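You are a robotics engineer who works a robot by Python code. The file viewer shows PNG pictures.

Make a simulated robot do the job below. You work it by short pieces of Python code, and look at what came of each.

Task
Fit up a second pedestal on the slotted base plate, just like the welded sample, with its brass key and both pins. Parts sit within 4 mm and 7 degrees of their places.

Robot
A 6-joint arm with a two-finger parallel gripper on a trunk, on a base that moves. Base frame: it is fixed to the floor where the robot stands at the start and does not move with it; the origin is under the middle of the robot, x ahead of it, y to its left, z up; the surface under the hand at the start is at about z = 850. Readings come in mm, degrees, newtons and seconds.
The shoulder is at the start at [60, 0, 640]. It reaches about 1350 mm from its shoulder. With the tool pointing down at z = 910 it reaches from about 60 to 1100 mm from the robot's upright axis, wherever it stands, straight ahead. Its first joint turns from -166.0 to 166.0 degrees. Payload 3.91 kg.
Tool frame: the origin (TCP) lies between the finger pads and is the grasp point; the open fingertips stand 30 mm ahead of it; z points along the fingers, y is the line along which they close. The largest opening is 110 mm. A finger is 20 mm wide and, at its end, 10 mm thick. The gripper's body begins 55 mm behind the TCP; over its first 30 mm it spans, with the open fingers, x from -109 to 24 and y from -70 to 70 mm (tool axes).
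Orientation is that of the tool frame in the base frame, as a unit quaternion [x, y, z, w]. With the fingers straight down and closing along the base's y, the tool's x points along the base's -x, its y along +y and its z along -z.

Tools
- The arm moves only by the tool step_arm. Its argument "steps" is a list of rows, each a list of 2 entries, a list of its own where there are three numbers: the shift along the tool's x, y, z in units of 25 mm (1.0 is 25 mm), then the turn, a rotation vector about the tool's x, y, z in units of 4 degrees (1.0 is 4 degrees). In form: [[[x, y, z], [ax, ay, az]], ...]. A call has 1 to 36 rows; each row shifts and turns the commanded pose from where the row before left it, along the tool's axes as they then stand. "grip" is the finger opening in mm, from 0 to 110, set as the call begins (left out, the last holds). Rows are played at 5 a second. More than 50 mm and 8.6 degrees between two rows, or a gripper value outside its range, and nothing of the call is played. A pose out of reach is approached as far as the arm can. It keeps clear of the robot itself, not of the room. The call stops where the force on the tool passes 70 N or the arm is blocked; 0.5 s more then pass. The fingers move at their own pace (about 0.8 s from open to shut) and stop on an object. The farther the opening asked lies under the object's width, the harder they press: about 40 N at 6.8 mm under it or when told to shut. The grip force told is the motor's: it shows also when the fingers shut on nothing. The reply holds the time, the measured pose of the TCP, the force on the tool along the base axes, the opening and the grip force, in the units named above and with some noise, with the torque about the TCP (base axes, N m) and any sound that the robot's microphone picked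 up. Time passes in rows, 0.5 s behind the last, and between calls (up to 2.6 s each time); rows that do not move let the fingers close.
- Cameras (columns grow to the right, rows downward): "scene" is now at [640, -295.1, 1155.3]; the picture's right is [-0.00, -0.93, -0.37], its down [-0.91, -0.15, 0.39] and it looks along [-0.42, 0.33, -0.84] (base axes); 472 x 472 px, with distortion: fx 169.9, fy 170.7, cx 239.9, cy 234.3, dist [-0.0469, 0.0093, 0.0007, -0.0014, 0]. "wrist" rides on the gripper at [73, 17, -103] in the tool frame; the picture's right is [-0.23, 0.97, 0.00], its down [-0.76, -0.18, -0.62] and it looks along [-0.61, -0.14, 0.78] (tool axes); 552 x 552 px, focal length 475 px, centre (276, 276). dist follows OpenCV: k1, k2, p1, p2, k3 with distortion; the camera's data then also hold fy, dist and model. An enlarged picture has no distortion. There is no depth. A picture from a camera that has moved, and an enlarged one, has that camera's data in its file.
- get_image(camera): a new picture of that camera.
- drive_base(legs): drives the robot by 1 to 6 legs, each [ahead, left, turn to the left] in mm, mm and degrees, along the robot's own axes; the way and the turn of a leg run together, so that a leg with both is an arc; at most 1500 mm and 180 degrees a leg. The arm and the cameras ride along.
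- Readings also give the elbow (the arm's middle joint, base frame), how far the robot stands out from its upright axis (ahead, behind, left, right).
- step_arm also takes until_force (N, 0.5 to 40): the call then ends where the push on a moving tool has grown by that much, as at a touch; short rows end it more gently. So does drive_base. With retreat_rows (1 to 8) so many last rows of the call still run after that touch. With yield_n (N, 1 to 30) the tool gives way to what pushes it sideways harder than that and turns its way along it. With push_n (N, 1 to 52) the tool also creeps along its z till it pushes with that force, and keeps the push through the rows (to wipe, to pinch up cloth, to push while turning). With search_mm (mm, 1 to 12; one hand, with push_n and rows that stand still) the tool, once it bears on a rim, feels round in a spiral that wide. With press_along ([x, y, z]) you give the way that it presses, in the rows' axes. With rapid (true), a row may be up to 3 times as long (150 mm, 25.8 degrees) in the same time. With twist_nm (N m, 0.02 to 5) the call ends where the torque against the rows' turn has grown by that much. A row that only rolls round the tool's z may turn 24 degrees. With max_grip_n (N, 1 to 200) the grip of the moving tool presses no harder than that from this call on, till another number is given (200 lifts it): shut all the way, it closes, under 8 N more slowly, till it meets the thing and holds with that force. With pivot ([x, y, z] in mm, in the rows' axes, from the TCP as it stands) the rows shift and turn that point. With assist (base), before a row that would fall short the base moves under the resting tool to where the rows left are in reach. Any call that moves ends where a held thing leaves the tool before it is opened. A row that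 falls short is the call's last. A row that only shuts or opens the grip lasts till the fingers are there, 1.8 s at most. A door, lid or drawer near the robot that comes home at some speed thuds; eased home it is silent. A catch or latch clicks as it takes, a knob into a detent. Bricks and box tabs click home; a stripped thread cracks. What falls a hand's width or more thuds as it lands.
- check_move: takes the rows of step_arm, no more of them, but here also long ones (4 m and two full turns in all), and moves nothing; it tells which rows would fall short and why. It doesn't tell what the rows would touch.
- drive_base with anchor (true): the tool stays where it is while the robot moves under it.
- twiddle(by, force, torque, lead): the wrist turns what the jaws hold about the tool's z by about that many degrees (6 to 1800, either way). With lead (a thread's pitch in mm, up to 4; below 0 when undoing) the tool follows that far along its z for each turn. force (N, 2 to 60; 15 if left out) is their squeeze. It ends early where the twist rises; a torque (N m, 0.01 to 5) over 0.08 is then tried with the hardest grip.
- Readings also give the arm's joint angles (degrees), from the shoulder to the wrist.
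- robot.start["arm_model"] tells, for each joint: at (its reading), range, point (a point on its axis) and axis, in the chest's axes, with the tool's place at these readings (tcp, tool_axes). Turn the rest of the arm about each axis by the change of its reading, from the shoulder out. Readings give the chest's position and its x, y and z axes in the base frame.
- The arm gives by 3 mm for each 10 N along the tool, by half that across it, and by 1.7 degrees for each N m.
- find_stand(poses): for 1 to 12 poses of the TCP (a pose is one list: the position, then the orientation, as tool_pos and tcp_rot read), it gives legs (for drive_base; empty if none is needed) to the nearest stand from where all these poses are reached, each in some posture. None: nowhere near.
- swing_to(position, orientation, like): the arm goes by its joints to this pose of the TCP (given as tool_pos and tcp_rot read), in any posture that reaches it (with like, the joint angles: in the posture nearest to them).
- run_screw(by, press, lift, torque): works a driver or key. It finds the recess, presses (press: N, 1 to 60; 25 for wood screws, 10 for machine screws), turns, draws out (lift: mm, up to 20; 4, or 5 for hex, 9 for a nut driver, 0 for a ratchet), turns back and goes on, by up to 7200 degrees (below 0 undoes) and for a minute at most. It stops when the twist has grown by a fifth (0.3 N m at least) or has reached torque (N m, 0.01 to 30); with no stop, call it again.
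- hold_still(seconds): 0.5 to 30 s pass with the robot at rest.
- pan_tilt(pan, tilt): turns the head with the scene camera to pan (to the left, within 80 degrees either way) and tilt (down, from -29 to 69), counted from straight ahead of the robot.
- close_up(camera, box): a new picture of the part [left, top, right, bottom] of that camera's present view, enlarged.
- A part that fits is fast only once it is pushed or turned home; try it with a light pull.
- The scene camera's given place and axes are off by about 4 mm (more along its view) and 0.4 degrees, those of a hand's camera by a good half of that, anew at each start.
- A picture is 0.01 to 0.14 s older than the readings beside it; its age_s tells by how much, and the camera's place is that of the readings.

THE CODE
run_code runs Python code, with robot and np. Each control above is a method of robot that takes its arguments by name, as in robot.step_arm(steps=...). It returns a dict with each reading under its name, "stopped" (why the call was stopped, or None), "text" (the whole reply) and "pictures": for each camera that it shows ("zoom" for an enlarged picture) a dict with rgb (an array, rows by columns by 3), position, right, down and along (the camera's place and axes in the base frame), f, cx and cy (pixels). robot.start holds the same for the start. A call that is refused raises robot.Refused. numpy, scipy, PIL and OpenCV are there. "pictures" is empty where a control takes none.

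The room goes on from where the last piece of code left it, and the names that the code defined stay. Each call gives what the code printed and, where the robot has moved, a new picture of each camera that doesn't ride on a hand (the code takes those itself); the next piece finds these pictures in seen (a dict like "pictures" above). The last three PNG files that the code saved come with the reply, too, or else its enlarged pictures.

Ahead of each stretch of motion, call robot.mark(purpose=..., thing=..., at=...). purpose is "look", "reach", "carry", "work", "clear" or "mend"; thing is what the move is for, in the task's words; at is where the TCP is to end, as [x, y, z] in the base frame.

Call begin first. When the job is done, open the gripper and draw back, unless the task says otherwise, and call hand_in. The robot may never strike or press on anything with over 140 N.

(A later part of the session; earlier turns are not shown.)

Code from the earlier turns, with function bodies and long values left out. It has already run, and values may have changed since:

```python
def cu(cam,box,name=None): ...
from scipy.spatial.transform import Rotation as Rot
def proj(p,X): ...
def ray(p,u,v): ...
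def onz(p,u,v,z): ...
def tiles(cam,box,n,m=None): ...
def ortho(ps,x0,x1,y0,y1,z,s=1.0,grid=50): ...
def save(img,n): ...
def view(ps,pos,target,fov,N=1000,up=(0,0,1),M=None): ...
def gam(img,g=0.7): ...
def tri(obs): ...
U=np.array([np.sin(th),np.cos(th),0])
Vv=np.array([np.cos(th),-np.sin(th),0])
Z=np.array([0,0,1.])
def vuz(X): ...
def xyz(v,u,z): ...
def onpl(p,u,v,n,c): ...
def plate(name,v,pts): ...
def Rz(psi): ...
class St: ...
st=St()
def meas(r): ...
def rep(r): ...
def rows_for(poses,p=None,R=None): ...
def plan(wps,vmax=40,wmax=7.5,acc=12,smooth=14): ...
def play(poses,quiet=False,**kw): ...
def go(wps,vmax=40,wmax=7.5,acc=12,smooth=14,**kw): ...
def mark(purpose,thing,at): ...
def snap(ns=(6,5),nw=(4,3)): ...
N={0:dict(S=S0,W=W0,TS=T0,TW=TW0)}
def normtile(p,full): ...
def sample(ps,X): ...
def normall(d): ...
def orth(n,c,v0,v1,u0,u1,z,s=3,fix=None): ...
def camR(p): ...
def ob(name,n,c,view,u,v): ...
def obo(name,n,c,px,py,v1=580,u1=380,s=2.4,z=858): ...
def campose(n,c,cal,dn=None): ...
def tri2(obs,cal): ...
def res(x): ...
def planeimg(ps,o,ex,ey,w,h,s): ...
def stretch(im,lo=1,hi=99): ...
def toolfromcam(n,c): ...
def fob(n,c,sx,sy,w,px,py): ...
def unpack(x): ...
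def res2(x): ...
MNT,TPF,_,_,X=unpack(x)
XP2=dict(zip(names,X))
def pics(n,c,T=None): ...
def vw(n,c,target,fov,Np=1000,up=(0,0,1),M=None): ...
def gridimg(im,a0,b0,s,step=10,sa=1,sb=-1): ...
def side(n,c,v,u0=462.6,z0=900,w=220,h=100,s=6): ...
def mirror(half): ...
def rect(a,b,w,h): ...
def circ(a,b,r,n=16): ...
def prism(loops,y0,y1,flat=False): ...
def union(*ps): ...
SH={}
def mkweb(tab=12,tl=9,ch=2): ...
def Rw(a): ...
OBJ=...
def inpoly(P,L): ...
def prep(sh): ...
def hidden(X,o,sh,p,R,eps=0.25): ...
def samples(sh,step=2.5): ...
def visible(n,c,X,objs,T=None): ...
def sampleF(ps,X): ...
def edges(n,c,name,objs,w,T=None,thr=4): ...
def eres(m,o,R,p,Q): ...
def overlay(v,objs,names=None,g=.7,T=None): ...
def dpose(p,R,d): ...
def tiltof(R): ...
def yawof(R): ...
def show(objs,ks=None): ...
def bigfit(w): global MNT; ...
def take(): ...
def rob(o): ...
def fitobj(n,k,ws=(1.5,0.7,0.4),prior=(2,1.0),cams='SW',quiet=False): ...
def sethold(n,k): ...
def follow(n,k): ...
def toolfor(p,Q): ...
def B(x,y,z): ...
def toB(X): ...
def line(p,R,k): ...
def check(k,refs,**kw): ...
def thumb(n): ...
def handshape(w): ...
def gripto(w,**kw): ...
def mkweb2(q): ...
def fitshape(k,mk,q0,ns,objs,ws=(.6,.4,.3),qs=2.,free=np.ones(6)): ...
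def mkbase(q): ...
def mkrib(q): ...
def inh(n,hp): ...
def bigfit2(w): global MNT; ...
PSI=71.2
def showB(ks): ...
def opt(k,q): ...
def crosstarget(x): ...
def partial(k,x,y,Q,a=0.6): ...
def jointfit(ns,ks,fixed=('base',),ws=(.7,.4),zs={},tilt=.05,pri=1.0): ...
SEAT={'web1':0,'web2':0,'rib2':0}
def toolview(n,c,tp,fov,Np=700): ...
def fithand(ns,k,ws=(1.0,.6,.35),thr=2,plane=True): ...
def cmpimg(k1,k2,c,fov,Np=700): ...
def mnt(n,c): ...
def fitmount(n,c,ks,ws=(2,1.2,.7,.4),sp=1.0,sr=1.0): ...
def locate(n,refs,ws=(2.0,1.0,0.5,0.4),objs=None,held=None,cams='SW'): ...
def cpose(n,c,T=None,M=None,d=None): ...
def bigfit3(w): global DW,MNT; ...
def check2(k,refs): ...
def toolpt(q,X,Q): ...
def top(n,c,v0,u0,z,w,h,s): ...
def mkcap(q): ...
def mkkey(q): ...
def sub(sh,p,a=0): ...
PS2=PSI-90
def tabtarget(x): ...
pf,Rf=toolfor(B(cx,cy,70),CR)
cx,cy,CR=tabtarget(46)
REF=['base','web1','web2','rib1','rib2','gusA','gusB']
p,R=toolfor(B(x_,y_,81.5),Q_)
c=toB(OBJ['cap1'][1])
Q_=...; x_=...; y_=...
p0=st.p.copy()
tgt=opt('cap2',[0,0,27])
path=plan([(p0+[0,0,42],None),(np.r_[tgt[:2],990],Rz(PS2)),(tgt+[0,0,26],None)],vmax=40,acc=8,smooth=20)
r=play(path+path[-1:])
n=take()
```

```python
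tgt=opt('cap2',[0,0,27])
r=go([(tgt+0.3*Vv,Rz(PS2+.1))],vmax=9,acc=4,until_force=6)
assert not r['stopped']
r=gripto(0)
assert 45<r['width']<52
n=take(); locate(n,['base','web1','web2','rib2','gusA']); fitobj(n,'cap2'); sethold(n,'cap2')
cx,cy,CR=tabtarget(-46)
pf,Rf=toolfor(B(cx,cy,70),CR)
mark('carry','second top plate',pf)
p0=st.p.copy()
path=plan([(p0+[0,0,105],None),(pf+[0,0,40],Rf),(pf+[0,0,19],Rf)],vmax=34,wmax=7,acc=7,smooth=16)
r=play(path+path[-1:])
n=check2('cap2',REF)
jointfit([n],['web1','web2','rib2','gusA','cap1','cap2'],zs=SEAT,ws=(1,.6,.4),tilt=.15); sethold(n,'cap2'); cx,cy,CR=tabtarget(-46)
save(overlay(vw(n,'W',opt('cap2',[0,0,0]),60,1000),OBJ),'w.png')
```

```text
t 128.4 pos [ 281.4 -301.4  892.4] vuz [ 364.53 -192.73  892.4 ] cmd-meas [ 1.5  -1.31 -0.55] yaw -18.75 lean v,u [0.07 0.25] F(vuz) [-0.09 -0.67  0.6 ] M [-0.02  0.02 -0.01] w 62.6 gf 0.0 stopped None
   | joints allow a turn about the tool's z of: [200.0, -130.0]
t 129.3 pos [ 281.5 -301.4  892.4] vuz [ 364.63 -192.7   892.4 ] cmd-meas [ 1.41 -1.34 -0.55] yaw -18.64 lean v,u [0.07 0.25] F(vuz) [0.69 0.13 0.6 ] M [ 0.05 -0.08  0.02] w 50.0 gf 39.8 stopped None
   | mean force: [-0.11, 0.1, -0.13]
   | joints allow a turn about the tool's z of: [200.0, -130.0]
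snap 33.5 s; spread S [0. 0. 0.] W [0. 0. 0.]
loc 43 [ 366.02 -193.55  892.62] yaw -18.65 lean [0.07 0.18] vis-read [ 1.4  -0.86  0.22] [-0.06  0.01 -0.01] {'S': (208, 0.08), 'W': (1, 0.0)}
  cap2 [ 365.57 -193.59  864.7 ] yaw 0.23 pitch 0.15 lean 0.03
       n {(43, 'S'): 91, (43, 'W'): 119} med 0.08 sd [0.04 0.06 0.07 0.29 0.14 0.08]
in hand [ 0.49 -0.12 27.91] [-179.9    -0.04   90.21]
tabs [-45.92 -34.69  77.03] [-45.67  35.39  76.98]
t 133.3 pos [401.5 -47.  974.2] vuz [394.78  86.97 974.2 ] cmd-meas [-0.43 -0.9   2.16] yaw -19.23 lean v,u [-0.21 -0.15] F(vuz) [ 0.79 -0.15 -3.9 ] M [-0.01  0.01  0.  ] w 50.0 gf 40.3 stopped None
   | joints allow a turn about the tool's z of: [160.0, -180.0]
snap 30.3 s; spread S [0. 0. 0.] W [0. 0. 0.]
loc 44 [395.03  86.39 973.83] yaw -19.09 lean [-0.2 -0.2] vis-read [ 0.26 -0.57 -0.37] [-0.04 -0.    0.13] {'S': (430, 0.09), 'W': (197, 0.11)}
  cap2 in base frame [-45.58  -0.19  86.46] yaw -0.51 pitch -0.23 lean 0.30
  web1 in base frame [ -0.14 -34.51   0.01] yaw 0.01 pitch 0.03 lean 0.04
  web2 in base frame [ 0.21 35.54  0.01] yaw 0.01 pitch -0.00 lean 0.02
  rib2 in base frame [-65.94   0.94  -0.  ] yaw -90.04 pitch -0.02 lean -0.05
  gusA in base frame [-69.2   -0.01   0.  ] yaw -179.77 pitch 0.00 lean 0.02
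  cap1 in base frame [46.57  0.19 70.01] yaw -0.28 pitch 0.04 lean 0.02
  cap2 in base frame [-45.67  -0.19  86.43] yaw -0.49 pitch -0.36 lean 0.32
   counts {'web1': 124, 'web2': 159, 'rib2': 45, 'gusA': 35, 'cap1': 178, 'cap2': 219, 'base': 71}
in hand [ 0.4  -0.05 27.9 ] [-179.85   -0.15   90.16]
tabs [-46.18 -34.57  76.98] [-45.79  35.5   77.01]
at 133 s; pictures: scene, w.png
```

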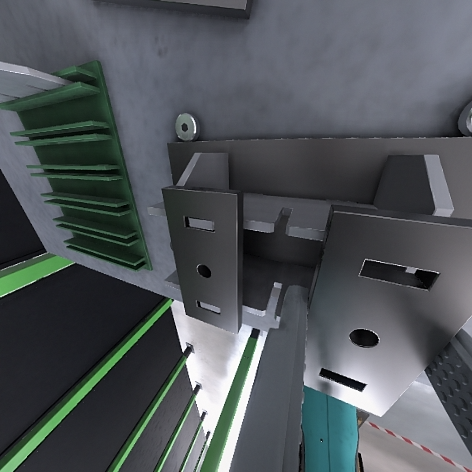

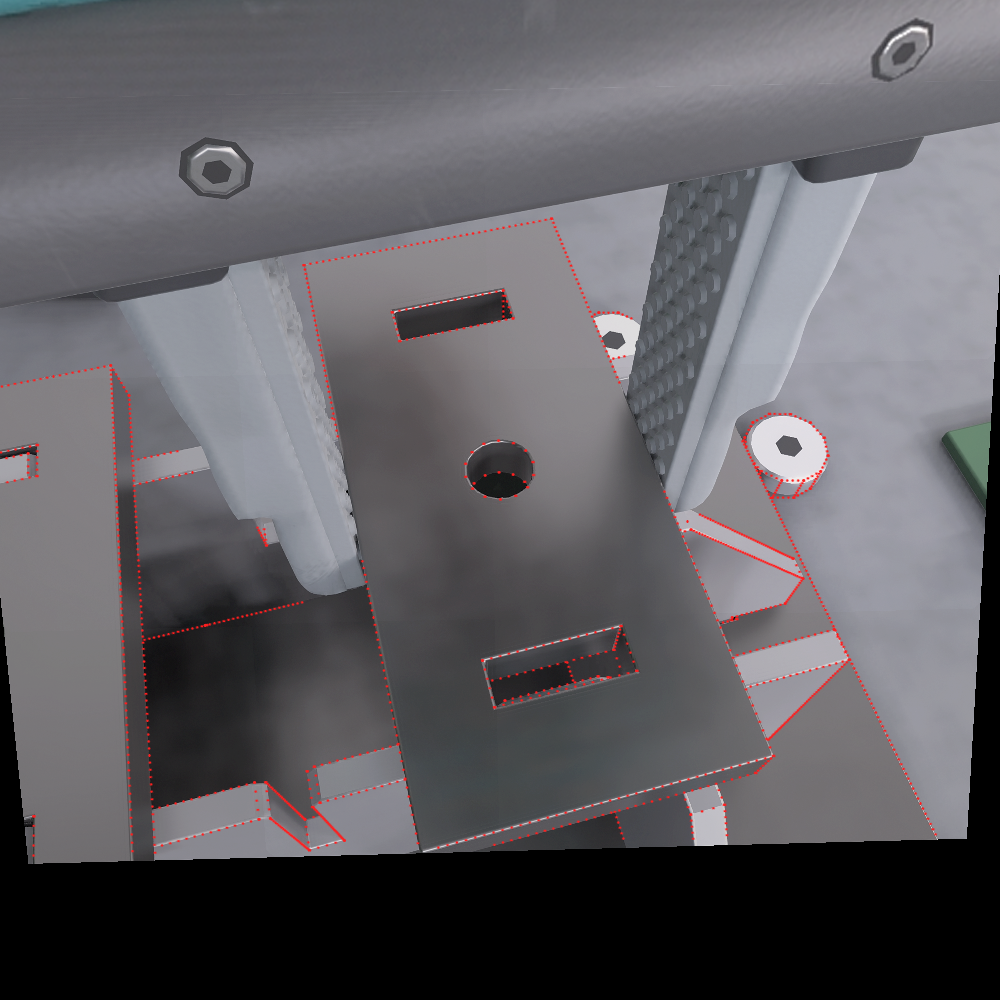

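```python
x_,y_,Q_=partial('cap2',cx,cy,CR,.7)
p,R=toolfor(B(x_,y_,81.3),Q_)
r=play(line(p,R,2)+[(p,R)])
n=check2('cap2',REF); thumb(n)
c=toB(OBJ['cap2'][1])
if abs(c[0]-cx)<1.2 and abs(c[1]-cy)<.5:
    x_,y_,Q_=partial('cap2',cx,cy,CR,.5)
    r=play([toolfor(B(x_,y_,z),Q_) for z in (80,78.5,77,75,73,71,69.5,68.2)],until_force=8)
    n=check2('cap2',REF); thumb(n)
```

```text
t 134.0 pos [400.8 -47.7 969.9] vuz [394.34  86.07 969.9 ] cmd-meas [ 0.03 -0.18 -1.25] yaw -18.41 lean v,u [0.28 0.4 ] F(vuz) [-0.05 -0.76 -3.8 ] M [0.04 0.   0.  ] w 50.0 gf 40.3 stopped None
   | joints allow a turn about the tool's z of: [160.0, -180.0]
snap 29.0 s; spread S [0. 0. 0.] W [0. 0. 0.]
loc 45 [394.78  85.66 969.13] yaw -18.57 lean [0.32 0.33] vis-read [ 0.44 -0.42 -0.77] [-0.07 -0.04 -0.15] {'S': (441, 0.06), 'W': (202, 0.07)}
  cap2 in base frame [-45.99  -0.27  81.78] yaw 0.07 pitch 0.17 lean -0.17
at 134 s; pictures: scene, w.png
```

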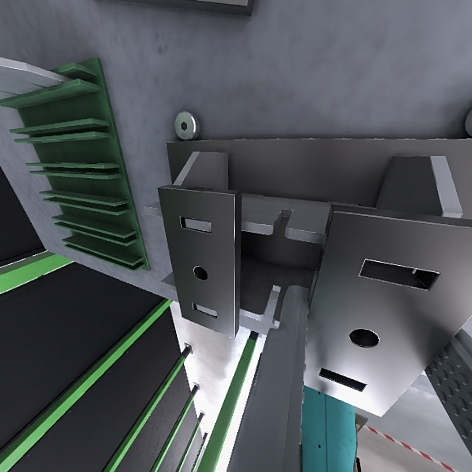

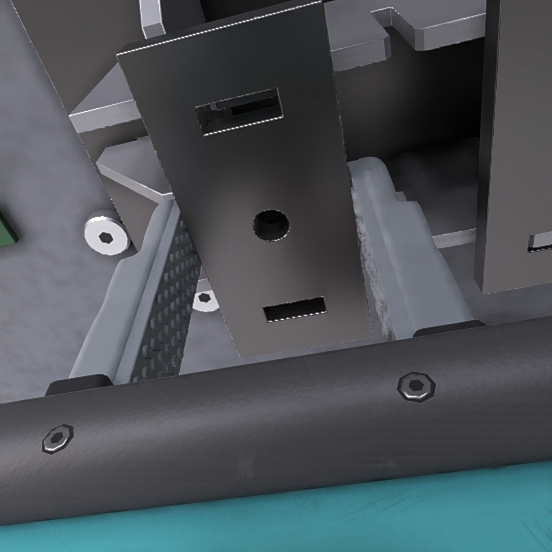

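```python
Q_=OBJ['cap2'][2]
r=play([toolfor(B(cx,cy-.05,z),Q_) for z in (80.8,79.8,78.5,77,75,73,71,69.5,68.2)],until_force=7)
n=check2('cap2',REF); thumb(n)
```

```text
t 136.0 pos [400.5 -47.1 957.2] vuz [393.86  86.54 957.2 ] cmd-meas [ 0.23 -0.88 -1.65] yaw -18.42 lean v,u [0.19 0.27] F(vuz) [ 0.74 -1.22 -2.7 ] M [-0.01  0.08 -0.02] w 50.0 gf 39.7 stopped None
   | joints allow a turn about the tool's z of: [160.0, -180.0]
snap 32.3 s; spread S [0. 0. 0.] W [0. 0. 0.]
loc 46 [393.63  85.84 957.47] yaw -18.57 lean [0.13 0.22] vis-read [-0.24 -0.71  0.27] [-0.05  0.06 -0.15] {'S': (435, 0.07), 'W': (248, 0.09)}
  cap2 in base frame [-45.86   0.98  70.12] yaw 0.07 pitch 0.06 lean 0.02
at 136 s; pictures: scene, w.png
```

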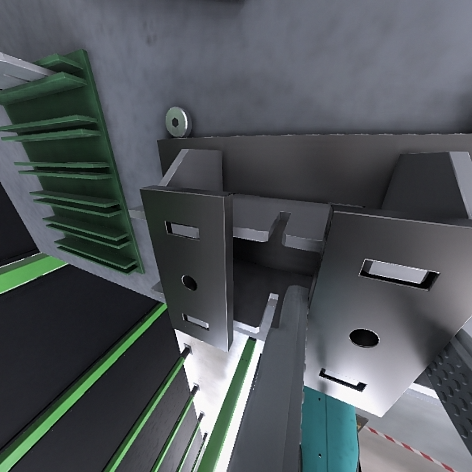

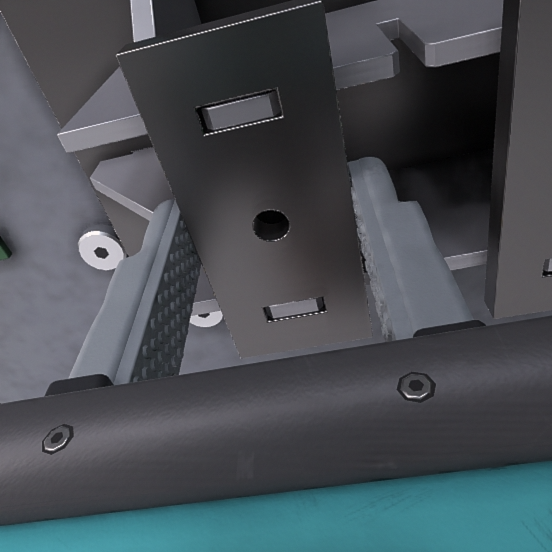

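```python
SEAT['cap2']=70; REF.append('cap2')
mark('clear','second top plate',st.p+[0,0,35])
r=gripto(63)
p0=st.p.copy(); tgt=opt('lug',[0,0,128])
r=go([(p0+[0,0,35],None)],vmax=30,acc=12)
mark('reach','lug plate',tgt)
path=plan([(p0+(tgt-p0)*[.5,.5,0]+[0,0,88],Rz(PSI-45)),(np.r_[tgt[:2],1052],Rz(PSI)),(tgt+[0,0,14],None)],vmax=40,acc=8,smooth=18)
r=play(path+path[-1:],grip=26)
n=take(); locate(n,['lug','base','web1','web2','rib1','cap1']); N[n]['keep']=True
save(overlay(vw(n,'S',opt('lug',[0,0,80]),90,1100),OBJ,['lug']),'s.png'); thumb(n)
```

```text
t 136.6 pos [399.1 -46.5 956.8] vuz [392.34  86.65 956.8 ] cmd-meas [ 1.28 -0.81  0.67] yaw -18.53 lean v,u [0.11 0.02] F(vuz) [-0.47 -0.16  0.6 ] M [0.01 0.03 0.  ] w 62.9 gf 0.0 stopped None
   | mean force: [0.19, -0.35, -0.7]
   | joints allow a turn about the tool's z of: [160.0, -180.0]
t 137.7 pos [399.  -47.2 992.4] vuz [392.48  85.96 992.4 ] cmd-meas [ 1.15 -0.12  0.07] yaw -18.53 lean v,u [0.11 0.02] F(vuz) [-0.25  0.12 -0.2 ] M [-0.03 -0.03  0.04] w 62.9 gf 0.1 stopped None
   | joints allow a turn about the tool's z of: [160.0, -180.0]
t 142.2 pos [663.9 260.5 994.3] vuz [542.11 463.4  994.3 ] cmd-meas [ 0.11 -0.14  2.19] yaw 71.04 lean v,u [0.16 0.03] F(vuz) [0.82 0.07 0.2 ] M [-0.01  0.02  0.02] w 25.7 gf 0.1 stopped None
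   | joints allow a turn about the tool's z of: [220.0, -120.0]
snap 27.0 s; spread S [0. 0. 0.] W [0. 0. 0.]
loc 47 [543.18 464.1  994.58] yaw 71.01 lean [0.24 0.07] vis-read [1.07 0.7  0.28] [ 0.04 -0.08 -0.03] {'S': (517, 0.11), 'W': (142, 0.07)}
at 142 s; pictures: scene, s.png, w.png
```

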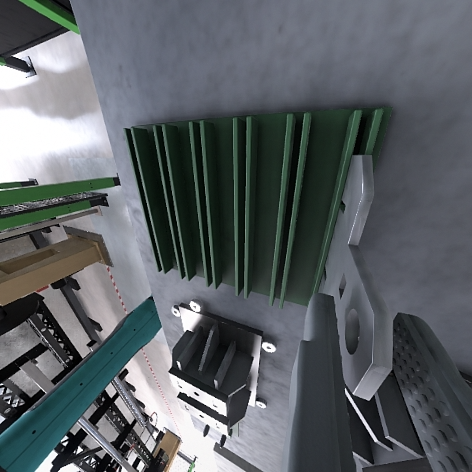

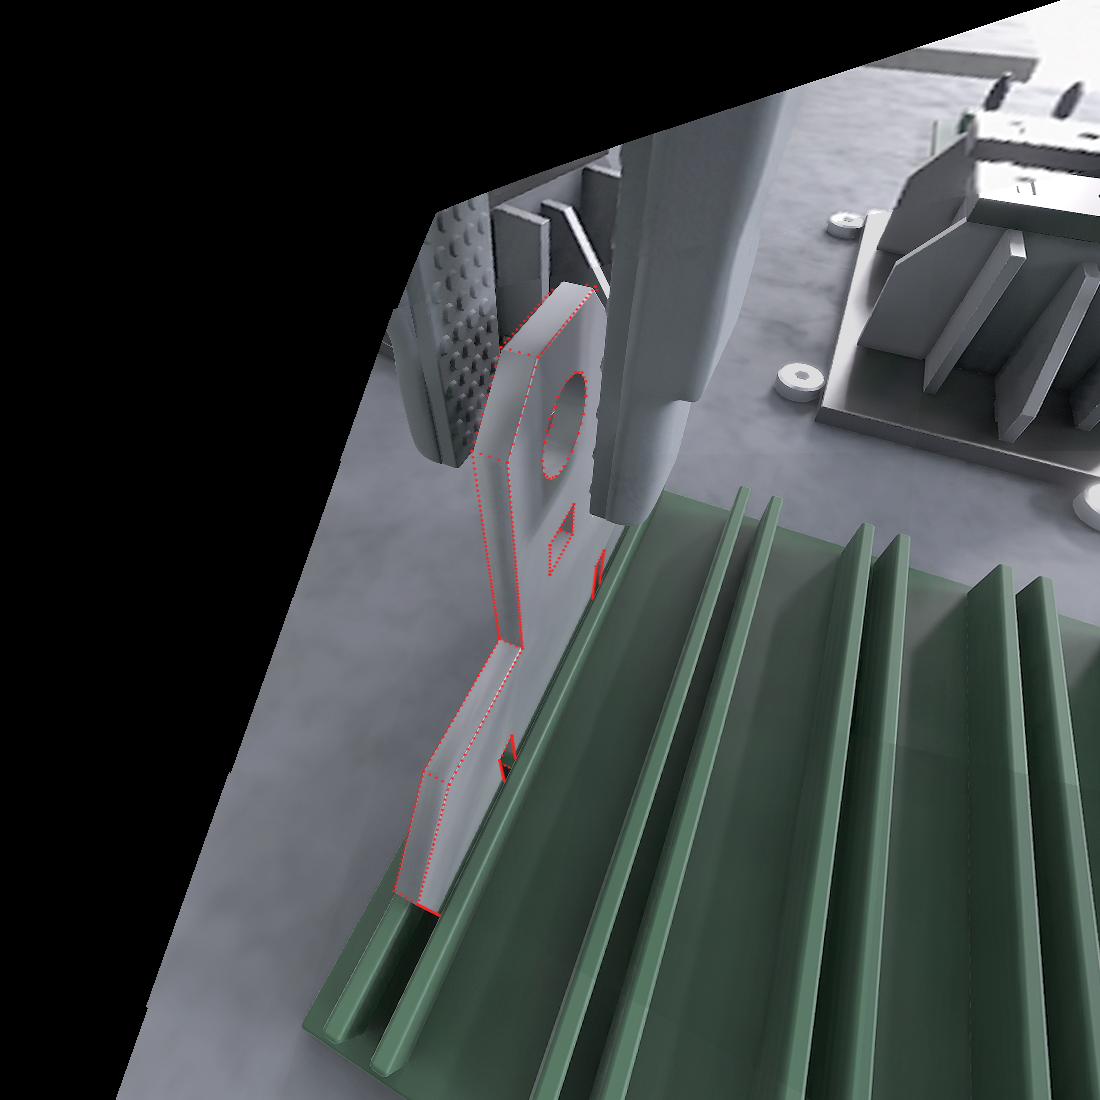

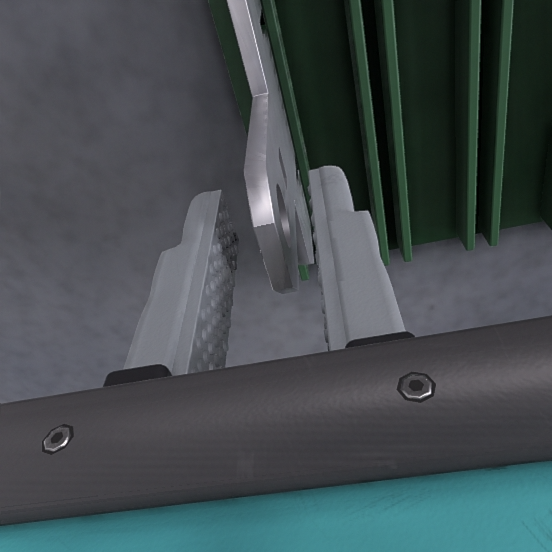

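```python
def mklug(q):
    hw,hz0,hz1,uw,tp,ce,cz,t=q
    return prism([mirror([(30,0),(31.45,1.5),(31.45,35.6),(38.55,35.6),(38.55,1.5),(40,0),(75,0),(75,44.9),(55,70),(uw,70),(uw,cz),(ce,tp)]),rect(0,(hz0+hz1)/2,hw,hz1-hz0),circ(0,119,10)],-t/2,t/2)
O={'lug':OBJ['lug'],'rack':OBJ['rack']}
LQ,_=fitshape('lug',mklug,[13.2,80,91.2,22,140,11,129,5.9],[3,9,16,47],O)
r=play(line(tgt+0.3*Vv+0.3*U,Rz(PSI)  ,3))
r=gripto(0)
assert 4<r['width']<8
n=take(); locate(n,['lug','base','web1','web2','rib1','cap1']); fitobj(n,'lug'); sethold(n,'lug')
cx,cy,CR=crosstarget(0)
pf,Rf=toolfor(B(cx,cy,0),CR)
mark('carry','lug plate',pf)
p0=st.p.copy()
path=plan([(p0+[0,0,60],None),(p0+(pf-p0)*[.4,.4,0]+[0,0,115],Rz(PSI-40)),(pf+[0,0,110],Rf),(pf+[0,0,84],Rf)],vmax=34,wmax=7,acc=7,smooth=18)
r=play(path+path[-1:])
n=check2('lug',REF); N[n]['keep']=True
jointfit([n],['web1','web2','cap1','cap2','lug'],zs=SEAT,ws=(1,.6,.4),tilt=.15); sethold(n,'lug'); cx,cy,CR=crosstarget(0)
save(overlay(vw(n,'W',B(0,0,80),50,1000),OBJ),'w.png')
save(overlay(vw(n,'S',B(0,0,100),70,1000,up=Vv),OBJ),'s.png')
```

```text
lug [542.58 463.26 854.53] yaw 0.28 pitch 0.02 lean -0.14
q [ 13.19  80.18  91.22  21.84 139.48  10.86 128.38   5.95] sd [0.05 0.06 0.08 0.04 0.03 0.03 0.21 0.21 0.25 0.06 0.12 0.17 0.25 0.04] n 773
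t 143.2 pos [663.1 258.7 982.5] vuz [541.94 461.44 982.5 ] cmd-meas [ 0.58  2.13 -0.01] yaw 71.04 lean v,u [0.16 0.03] F(vuz) [0.76 0.26 0.6 ] M [ 0.   -0.03 -0.02] w 25.7 gf 0.1 stopped None
   | joints allow a turn about the tool's z of: [220.0, -120.0]
t 143.9 pos [665.2 258.  982.9] vuz [544.16 461.46 982.9 ] cmd-meas [-1.64  2.1  -0.41] yaw 71.04 lean v,u [-0.23 -0.12] F(vuz) [ 0.64 -0.94  1.2 ] M [-0.06 -0.1   0.04] w 6.0 gf 40.2 stopped None
   | mean force: [0.06, -0.02, 0.49]
   | joints allow a turn about the tool's z of: [220.0, -120.0]
snap 31.1 s; spread S [0. 0. 0.] W [0. 0. 0.]
loc 48 [542.36 461.71 983.9 ] yaw 71.10 lean [-0.13 -0.08] vis-read [-1.8   0.25  1.  ] [ 0.04 -0.09  0.06] {'S': (448, 0.11), 'W': (56, 0.07)}
   lug [542.3  463.37 854.57] yaw 0.35 pitch 0.02 lean 0.06
       n {(48, 'S'): 107, (48, 'W'): 54} med 0.04 sd [0.08 0.23 0.24 0.13 0.05 0.07]
in hand [ -1.84  -0.24 129.32] [179.93   0.1  179.84]
slots [ -0.16 -34.54  50.01] [ 0.21 35.52 50.01]
t 148.9 pos [ 413.1   -4.2 1071.5] vuz [ 391.73  131.2  1071.5 ] cmd-meas [0.18 0.65 1.28] yaw -18.89 lean v,u [-0.02  0.11] F(vuz) [ 0.28  0.41 -5.3 ] M [-0.01  0.02 -0.01] w 6.0 gf 40.4 stopped None
   | joints allow a turn about the tool's z of: [150.0, -190.0]
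snap 29.2 s; spread S [0. 0. 0.] W [0. 0. 0.]
loc 49 [ 392.44  130.47 1072.47] yaw -18.98 lean [-0.02  0.15] vis-read [ 0.71 -0.73  0.97] [ 0.04  0.   -0.09] {'S': (619, 0.11), 'W': (528, 0.07)}
   lug in base frame [-1.18 -0.2  83.7 ] yaw -90.02 pitch 0.08 lean 0.08
  web1 in base frame [ -0.14 -34.53   0.01] yaw 0.05 pitch 0.01 lean -0.02
  web2 in base frame [ 0.17 35.65  0.02] yaw 0.07 pitch -0.02 lean 0.01
  cap1 in base frame [46.54  0.12 69.99] yaw -0.24 pitch 0.01 lean -0.02
  cap2 in base frame [-45.87   0.91  69.99] yaw 0.06 pitch 0.02 lean -0.01
   lug in base frame [-1.21 -0.18 83.78] yaw -90.00 pitch 0.08 lean 0.04
   counts {'web1': 221, 'web2': 183, 'cap1': 214, 'cap2': 187, 'lug': 213, 'base': 126}
in hand [ -1.84  -0.25 129.27] [179.92   0.11 179.85]
slots [ -0.15 -34.5   50.01] [ 0.19 35.64 50.02]
at 149 s; pictures: scene, w.png, s.png
```

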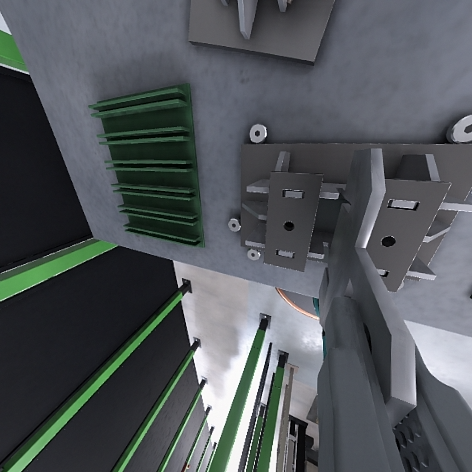

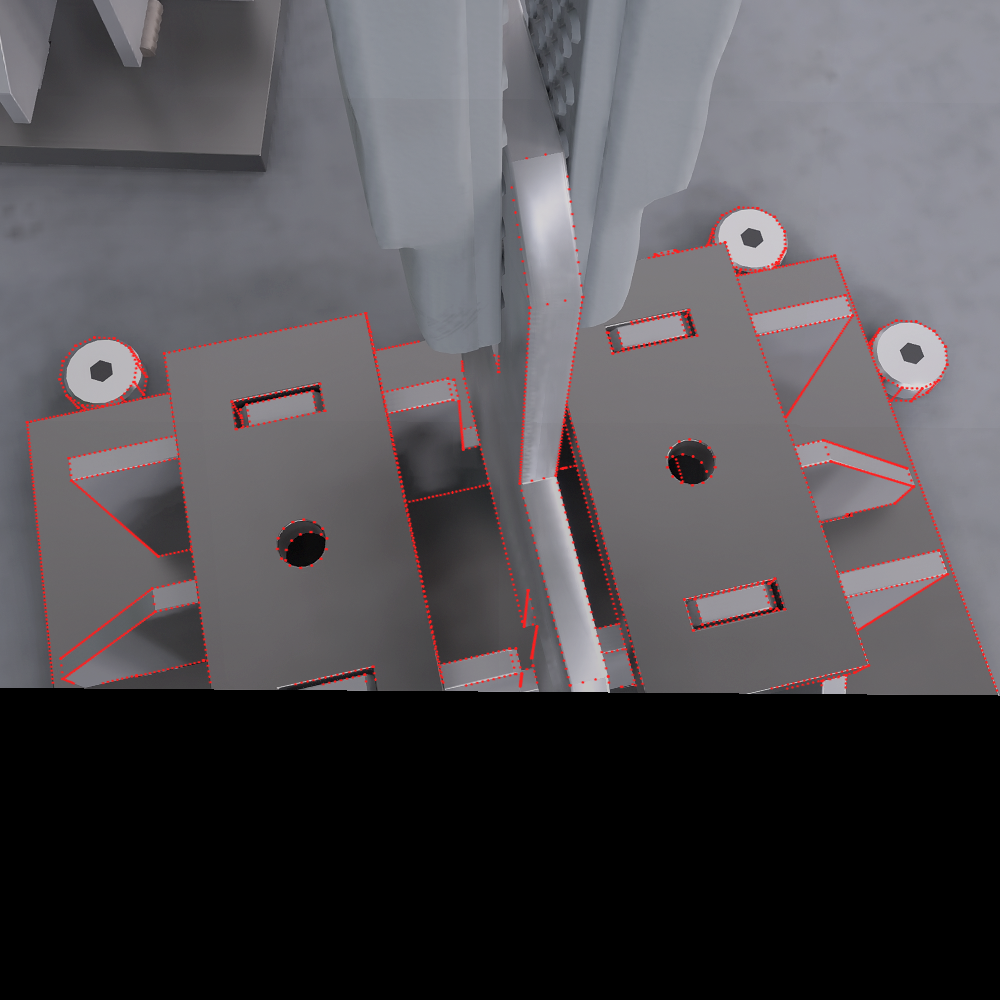

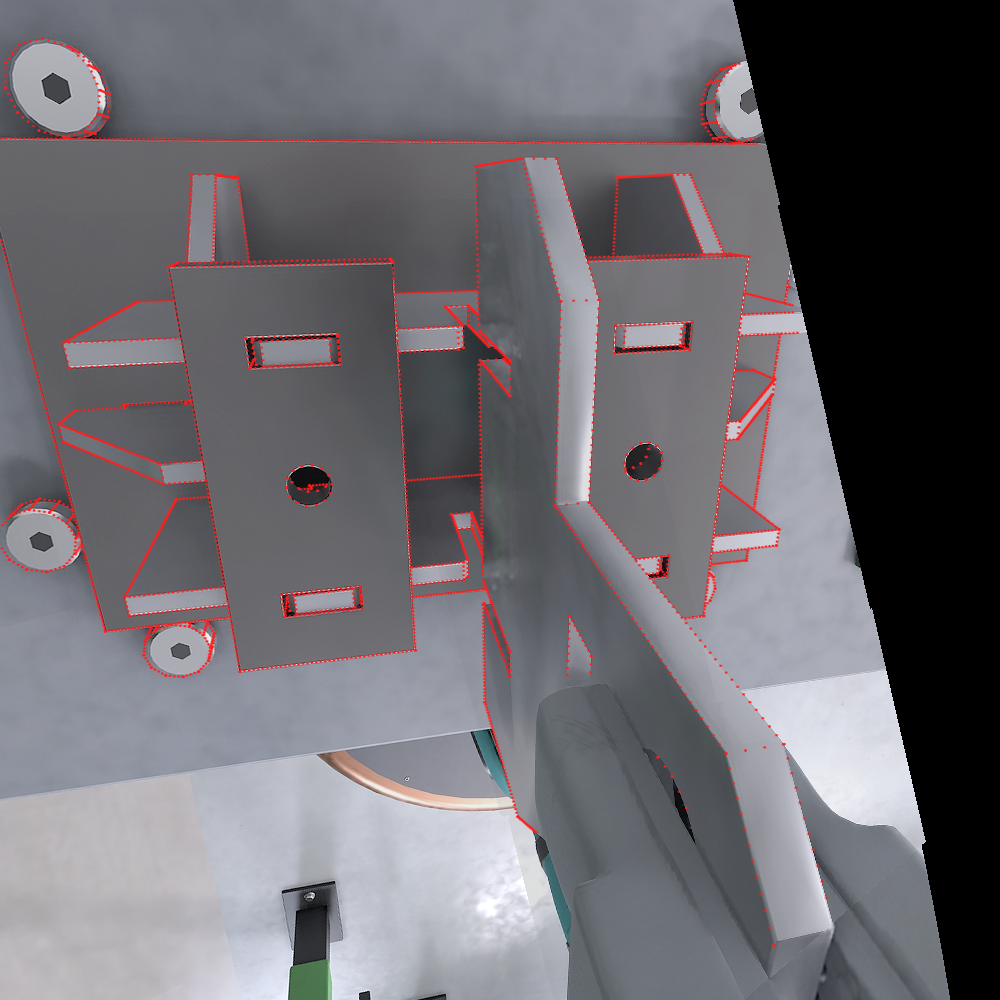

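```python
x_,y_,Q_=partial('lug',cx,cy,CR,.8)
r=play([toolfor(B(x_,y_,z),Q_) for z in (80,76,72.5,69.5,66,61,56,51,46,42,39)],until_force=8)
n=check2('lug',REF); thumb(n)
```

```text
t 151.9 pos [ 412.6   -2.4 1027.5] vuz [ 390.67  132.74 1027.5 ] cmd-meas [ 1.31 -1.17  0.22] yaw -19.45 lean v,u [-0.11 -0.02] F(vuz) [-0.41 -0.04 -5.1 ] M [-0.02 -0.01  0.01] w 6.0 gf 40.0 stopped None
   | joints allow a turn about the tool's z of: [150.0, -190.0]
snap 29.4 s; spread S [0. 0. 0.] W [0. 0. 0.]
loc 50 [ 391.74  132.58 1027.16] yaw -19.46 lean [-0.07  0.12] vis-read [ 1.07 -0.16 -0.34] [ 0.14 -0.04 -0.01] {'S': (520, 0.09), 'W': (531, 0.08)}
   lug in base frame [ 0.85  0.59 38.44] yaw -90.51 pitch 0.04 lean 0.04
at 152 s; pictures: scene, w.png
```

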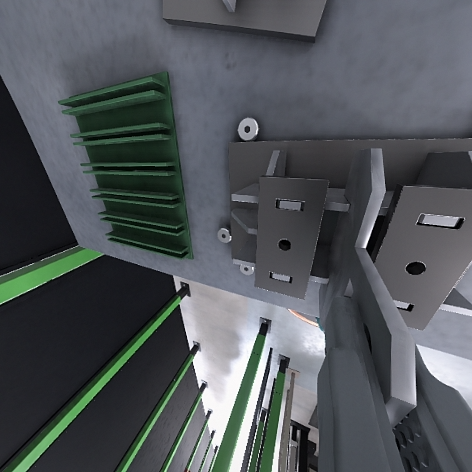

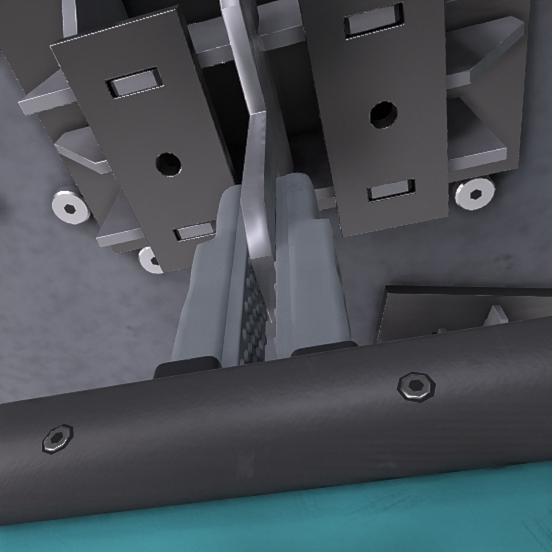

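```python
x_,y_,Q_=partial('lug',cx,cy,CR,.6)
r=play([toolfor(B(x_,y_,z),Q_) for z in (36.5,34.5,32,28,23,18,13,8,4,2,0.5,-1,-2.5)],until_force=10)
n=check2('lug',REF); fitobj(n,'lug'); showB(['lug'])
d=XP2['k5']-XP2['k1']; d[2]=0; d/=np.linalg.norm(d)
KR=Rot.from_matrix(np.stack([d,np.cross(Z,d),Z],1)); kp=(XP2['k2']+XP2['k3'])/2-[0,0,26]
O={'key':['key',kp,KR]}
KQ2,OBJ['key']=fitshape('key',mkkey,[24,26,36,10,12,5,3.5,2],[0],O,ws=(1,.6,.4))
save(np.hstack([overlay(vw(0,c,kp+[0,0,10],f,700,up=Vv),{'key':OBJ['key']}) for c,f in (('S',15),('W',11))]),'a.png')
G0=vw(0,'S',[470,-500,880],40,800); G2=vw(2,'S',[470,-500,880],24,800)
save(np.hstack([gam(G0['rgb']),gam(G2['rgb'])]),'b.png')
```

```text
t 154.7 pos [413.9  -1.9 990. ] vuz [391.74 133.64 990.  ] cmd-meas [ 0.08 -1.51 -3.78] yaw -19.34 lean v,u [-0.08 -0.24] F(vuz) [-1.44 -1.34 -0.4 ] M [-0.08 -0.07  0.04] w 6.0 gf 39.9 stopped None
   | joints allow a turn about the tool's z of: [150.0, -190.0]
snap 31.0 s; spread S [0. 0. 0.] W [0. 0. 0.]
loc 51 [392.2  132.57 988.77] yaw -19.31 lean [-0.02 -0.14] vis-read [ 0.46 -1.07 -1.23] [ 0.1  -0.06  0.03] {'S': (446, 0.09), 'W': (470, 0.08)}
   lug in base frame [0.25 0.02 0.06] yaw -90.36 pitch 0.09 lean -0.22
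   lug [393.84 131.97 859.42] yaw -90.06 pitch 0.03 lean -0.23
       n {(51, 'S'): 104, (51, 'W'): 61} med 0.04 sd [0.24 0.09 0.22 0.05 0.13 0.07]
   lug in base frame [ 0.22  0.19 -0.04] yaw -90.36 pitch 0.03 lean -0.23
   key [ 801.87 -153.88  848.96] yaw 151.17 pitch -0.04 lean 0.37
q [23.84 25.98 36.08  9.72 11.8   4.26  3.3   1.65] sd [0.22 0.2  0.54 0.55 0.55 0.29 0.14 0.64 0.2  0.43 0.14 0.29 0.79 1.19] n 171
at 155 s; pictures: scene, a.png, b.png
```

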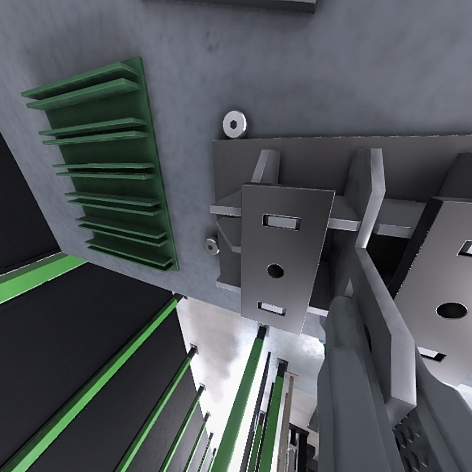

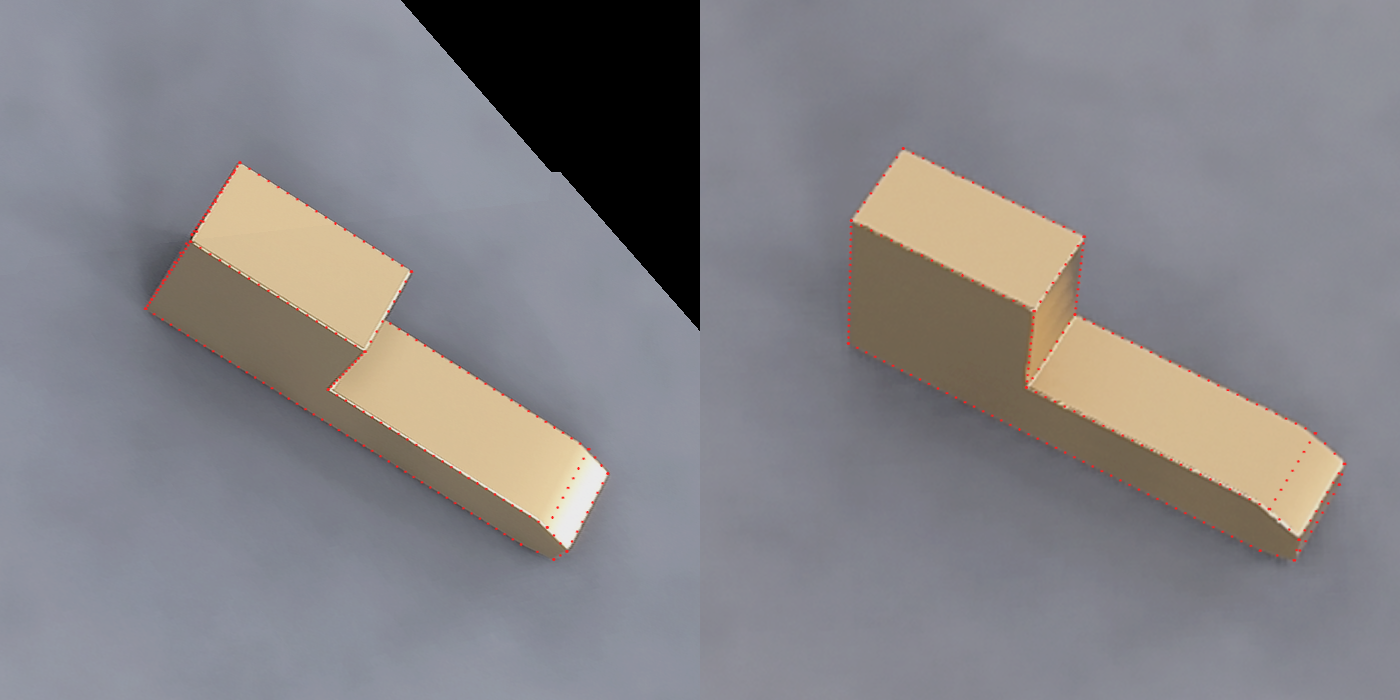

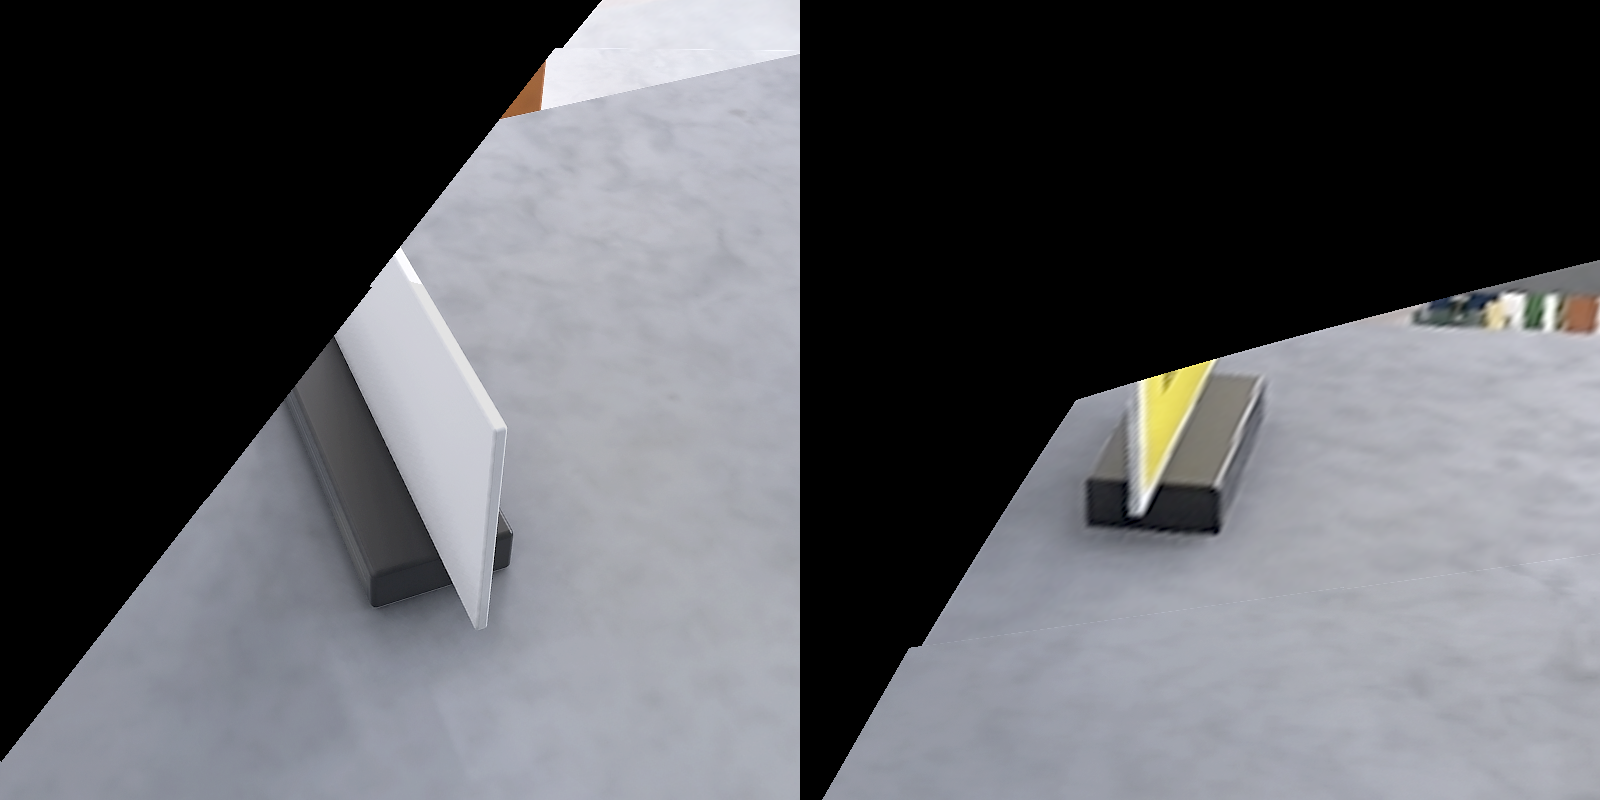

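```python
SEAT['lug']=0; REF.append('lug'); N[n]['keep']=True
sb=tri([(G0,482,628),(G2,341,516)]); print('sign corner',vuz(sb[0]),sb[1],'top',vuz(onpl(G0,502,430,U,sb[0]@U)))
SH['key']=mkkey([24,26,36,9.85,11.85,5,3,3])
mark('clear','lug plate',st.p+[0,0,58])
r=gripto(34)
p0=st.p.copy(); tgt=opt('key',[-13.5,0,35]); PSK=70.9+yawof(OBJ['key'][2])-180
mark('reach','brass key',tgt)
path=plan([(p0+[0,0,62],None),(np.r_[(p0+(tgt-p0)*.7)[:2],1010],Rz(PSK)),(tgt+[0,0,75],None),(tgt+[0,0,28],None)],vmax=40,acc=8,smooth=18)
r=play(path+path[-1:])
n=take(); st.p,st.R=TPF[n]; N[n]['keep']=True
save(np.hstack([overlay(vw(n,c,opt('key',[5,0,10]),f,700),{'key':OBJ['key']}) for c,f in (('S',40),('W',32))]),'a.png')
```

```text
sign corner [ 615.25 -229.71  869.62] [0.39, 0.39] top [ 615.35 -229.71  958.24]
t 156.2 pos [414.2  -1.5 990.4] vuz [391.89 134.12 990.4 ] cmd-meas [ 0.31 -1.54 -1.63] yaw -19.23 lean v,u [-0.19 -0.26] F(vuz) [ 0.17 -0.79  0.3 ] M [-0.03  0.01 -0.01] w 34.0 gf 0.0 stopped None
   | mean force: [-0.11, -0.47, -2.0]
   | joints allow a turn about the tool's z of: [150.0, -190.0]
t 161.4 pos [ 714.4 -397.6  907.6] vuz [ 805.17 -141.95  907.6 ] cmd-meas [ 3.   -0.02  4.37] yaw 42.09 lean v,u [-0.15  0.18] F(vuz) [-1.18  0.65 -0.1 ] M [-0.    0.01  0.01] w 34.0 gf 0.1 stopped None
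   | joints allow a turn about the tool's z of: [240.0, -100.0]
snap 25.8 s; spread S [0. 0. 0.] W [0. 0. 0.]
at 161 s; pictures: scene, a.png
```

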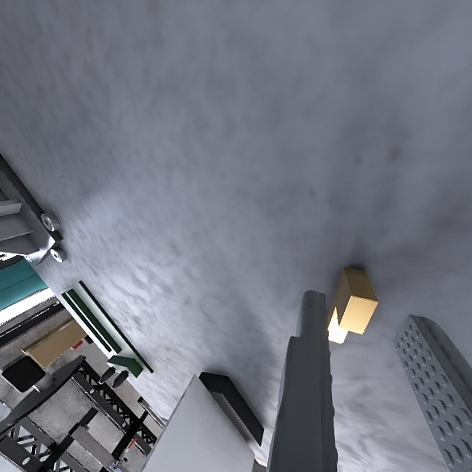

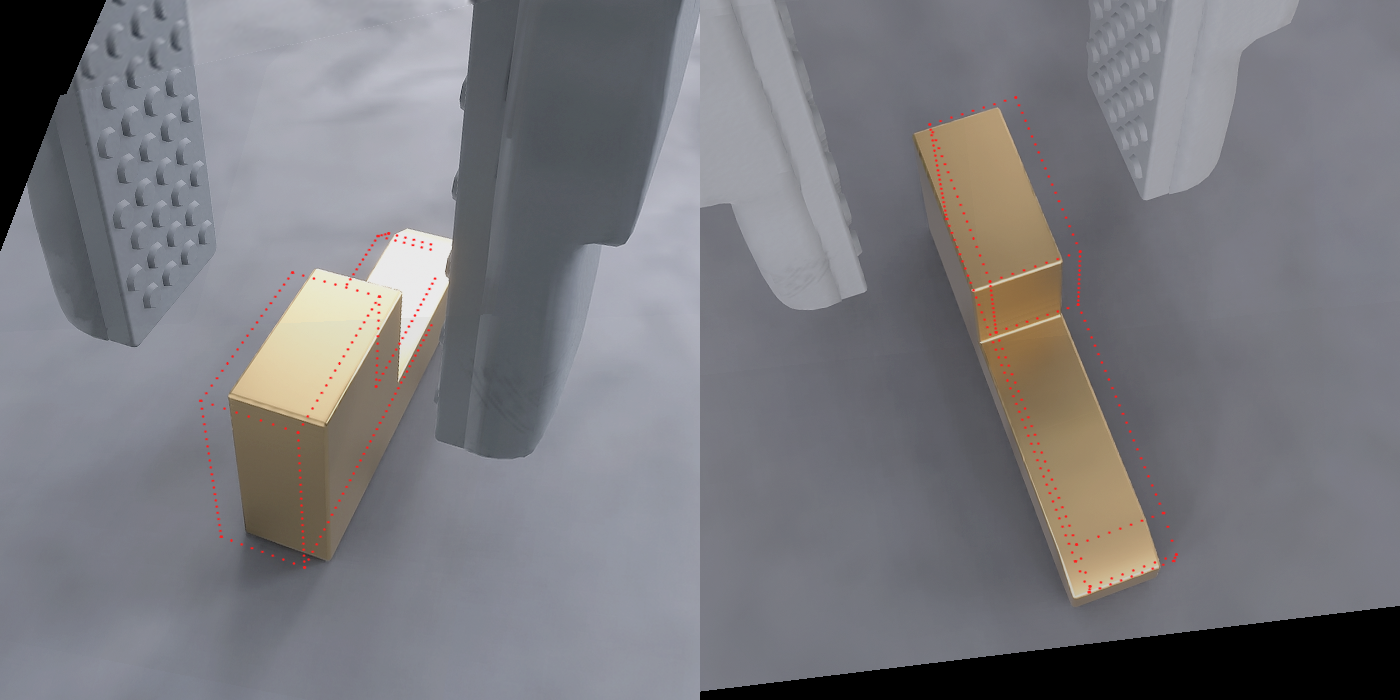

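```python
vS,vW=[vw(n,c,opt('key',[5,0,10]),f,700) for c,f in (('S',40),('W',32))]
pts=[tri([(vS,*a),(vW,*b)]) for a,b in (((229,396),(300,107)),((327,425),(214,133)),((402,292),(274,291)),((316,268),(362,261)))]
print([(vuz(a),b) for a,b in pts])
OBJ['key'][1]=OBJ['key'][1]+np.mean([a for a,b in pts],0)-opt('key',[-12,0,26])
KQ2,OBJ['key']=fitshape('key',mkkey,[24,26,36,10,12,5,3,3],[n],{'key':OBJ['key']},ws=(.8,.5,.3),qs=1.)
save(np.hstack([overlay(v,{'key':OBJ['key']}) for v in (vS,vW)]),'a.png')
```

```text
[(array([ 815.48, -135.41,  875.79]), [0.18, 0.18]), (array([ 805.17, -129.8 ,  876.04]), [0.2, 0.2]), (array([ 793.9 , -150.61,  875.79]), [0.12, 0.12]), (array([ 804.01, -156.12,  875.99]), [0.06, 0.06])]
   key [ 798.7  -153.56  850.18] yaw 151.50 pitch 0.29 lean -0.47
q [23.99 25.64 35.85  9.51 11.76  4.74  2.93  2.96] sd [0.13 0.12 0.29 0.33 0.3  0.15 0.16 0.33 0.2  0.37 0.08 0.52 0.42 1.  ] n 150
at 161 s; pictures: a.png
```

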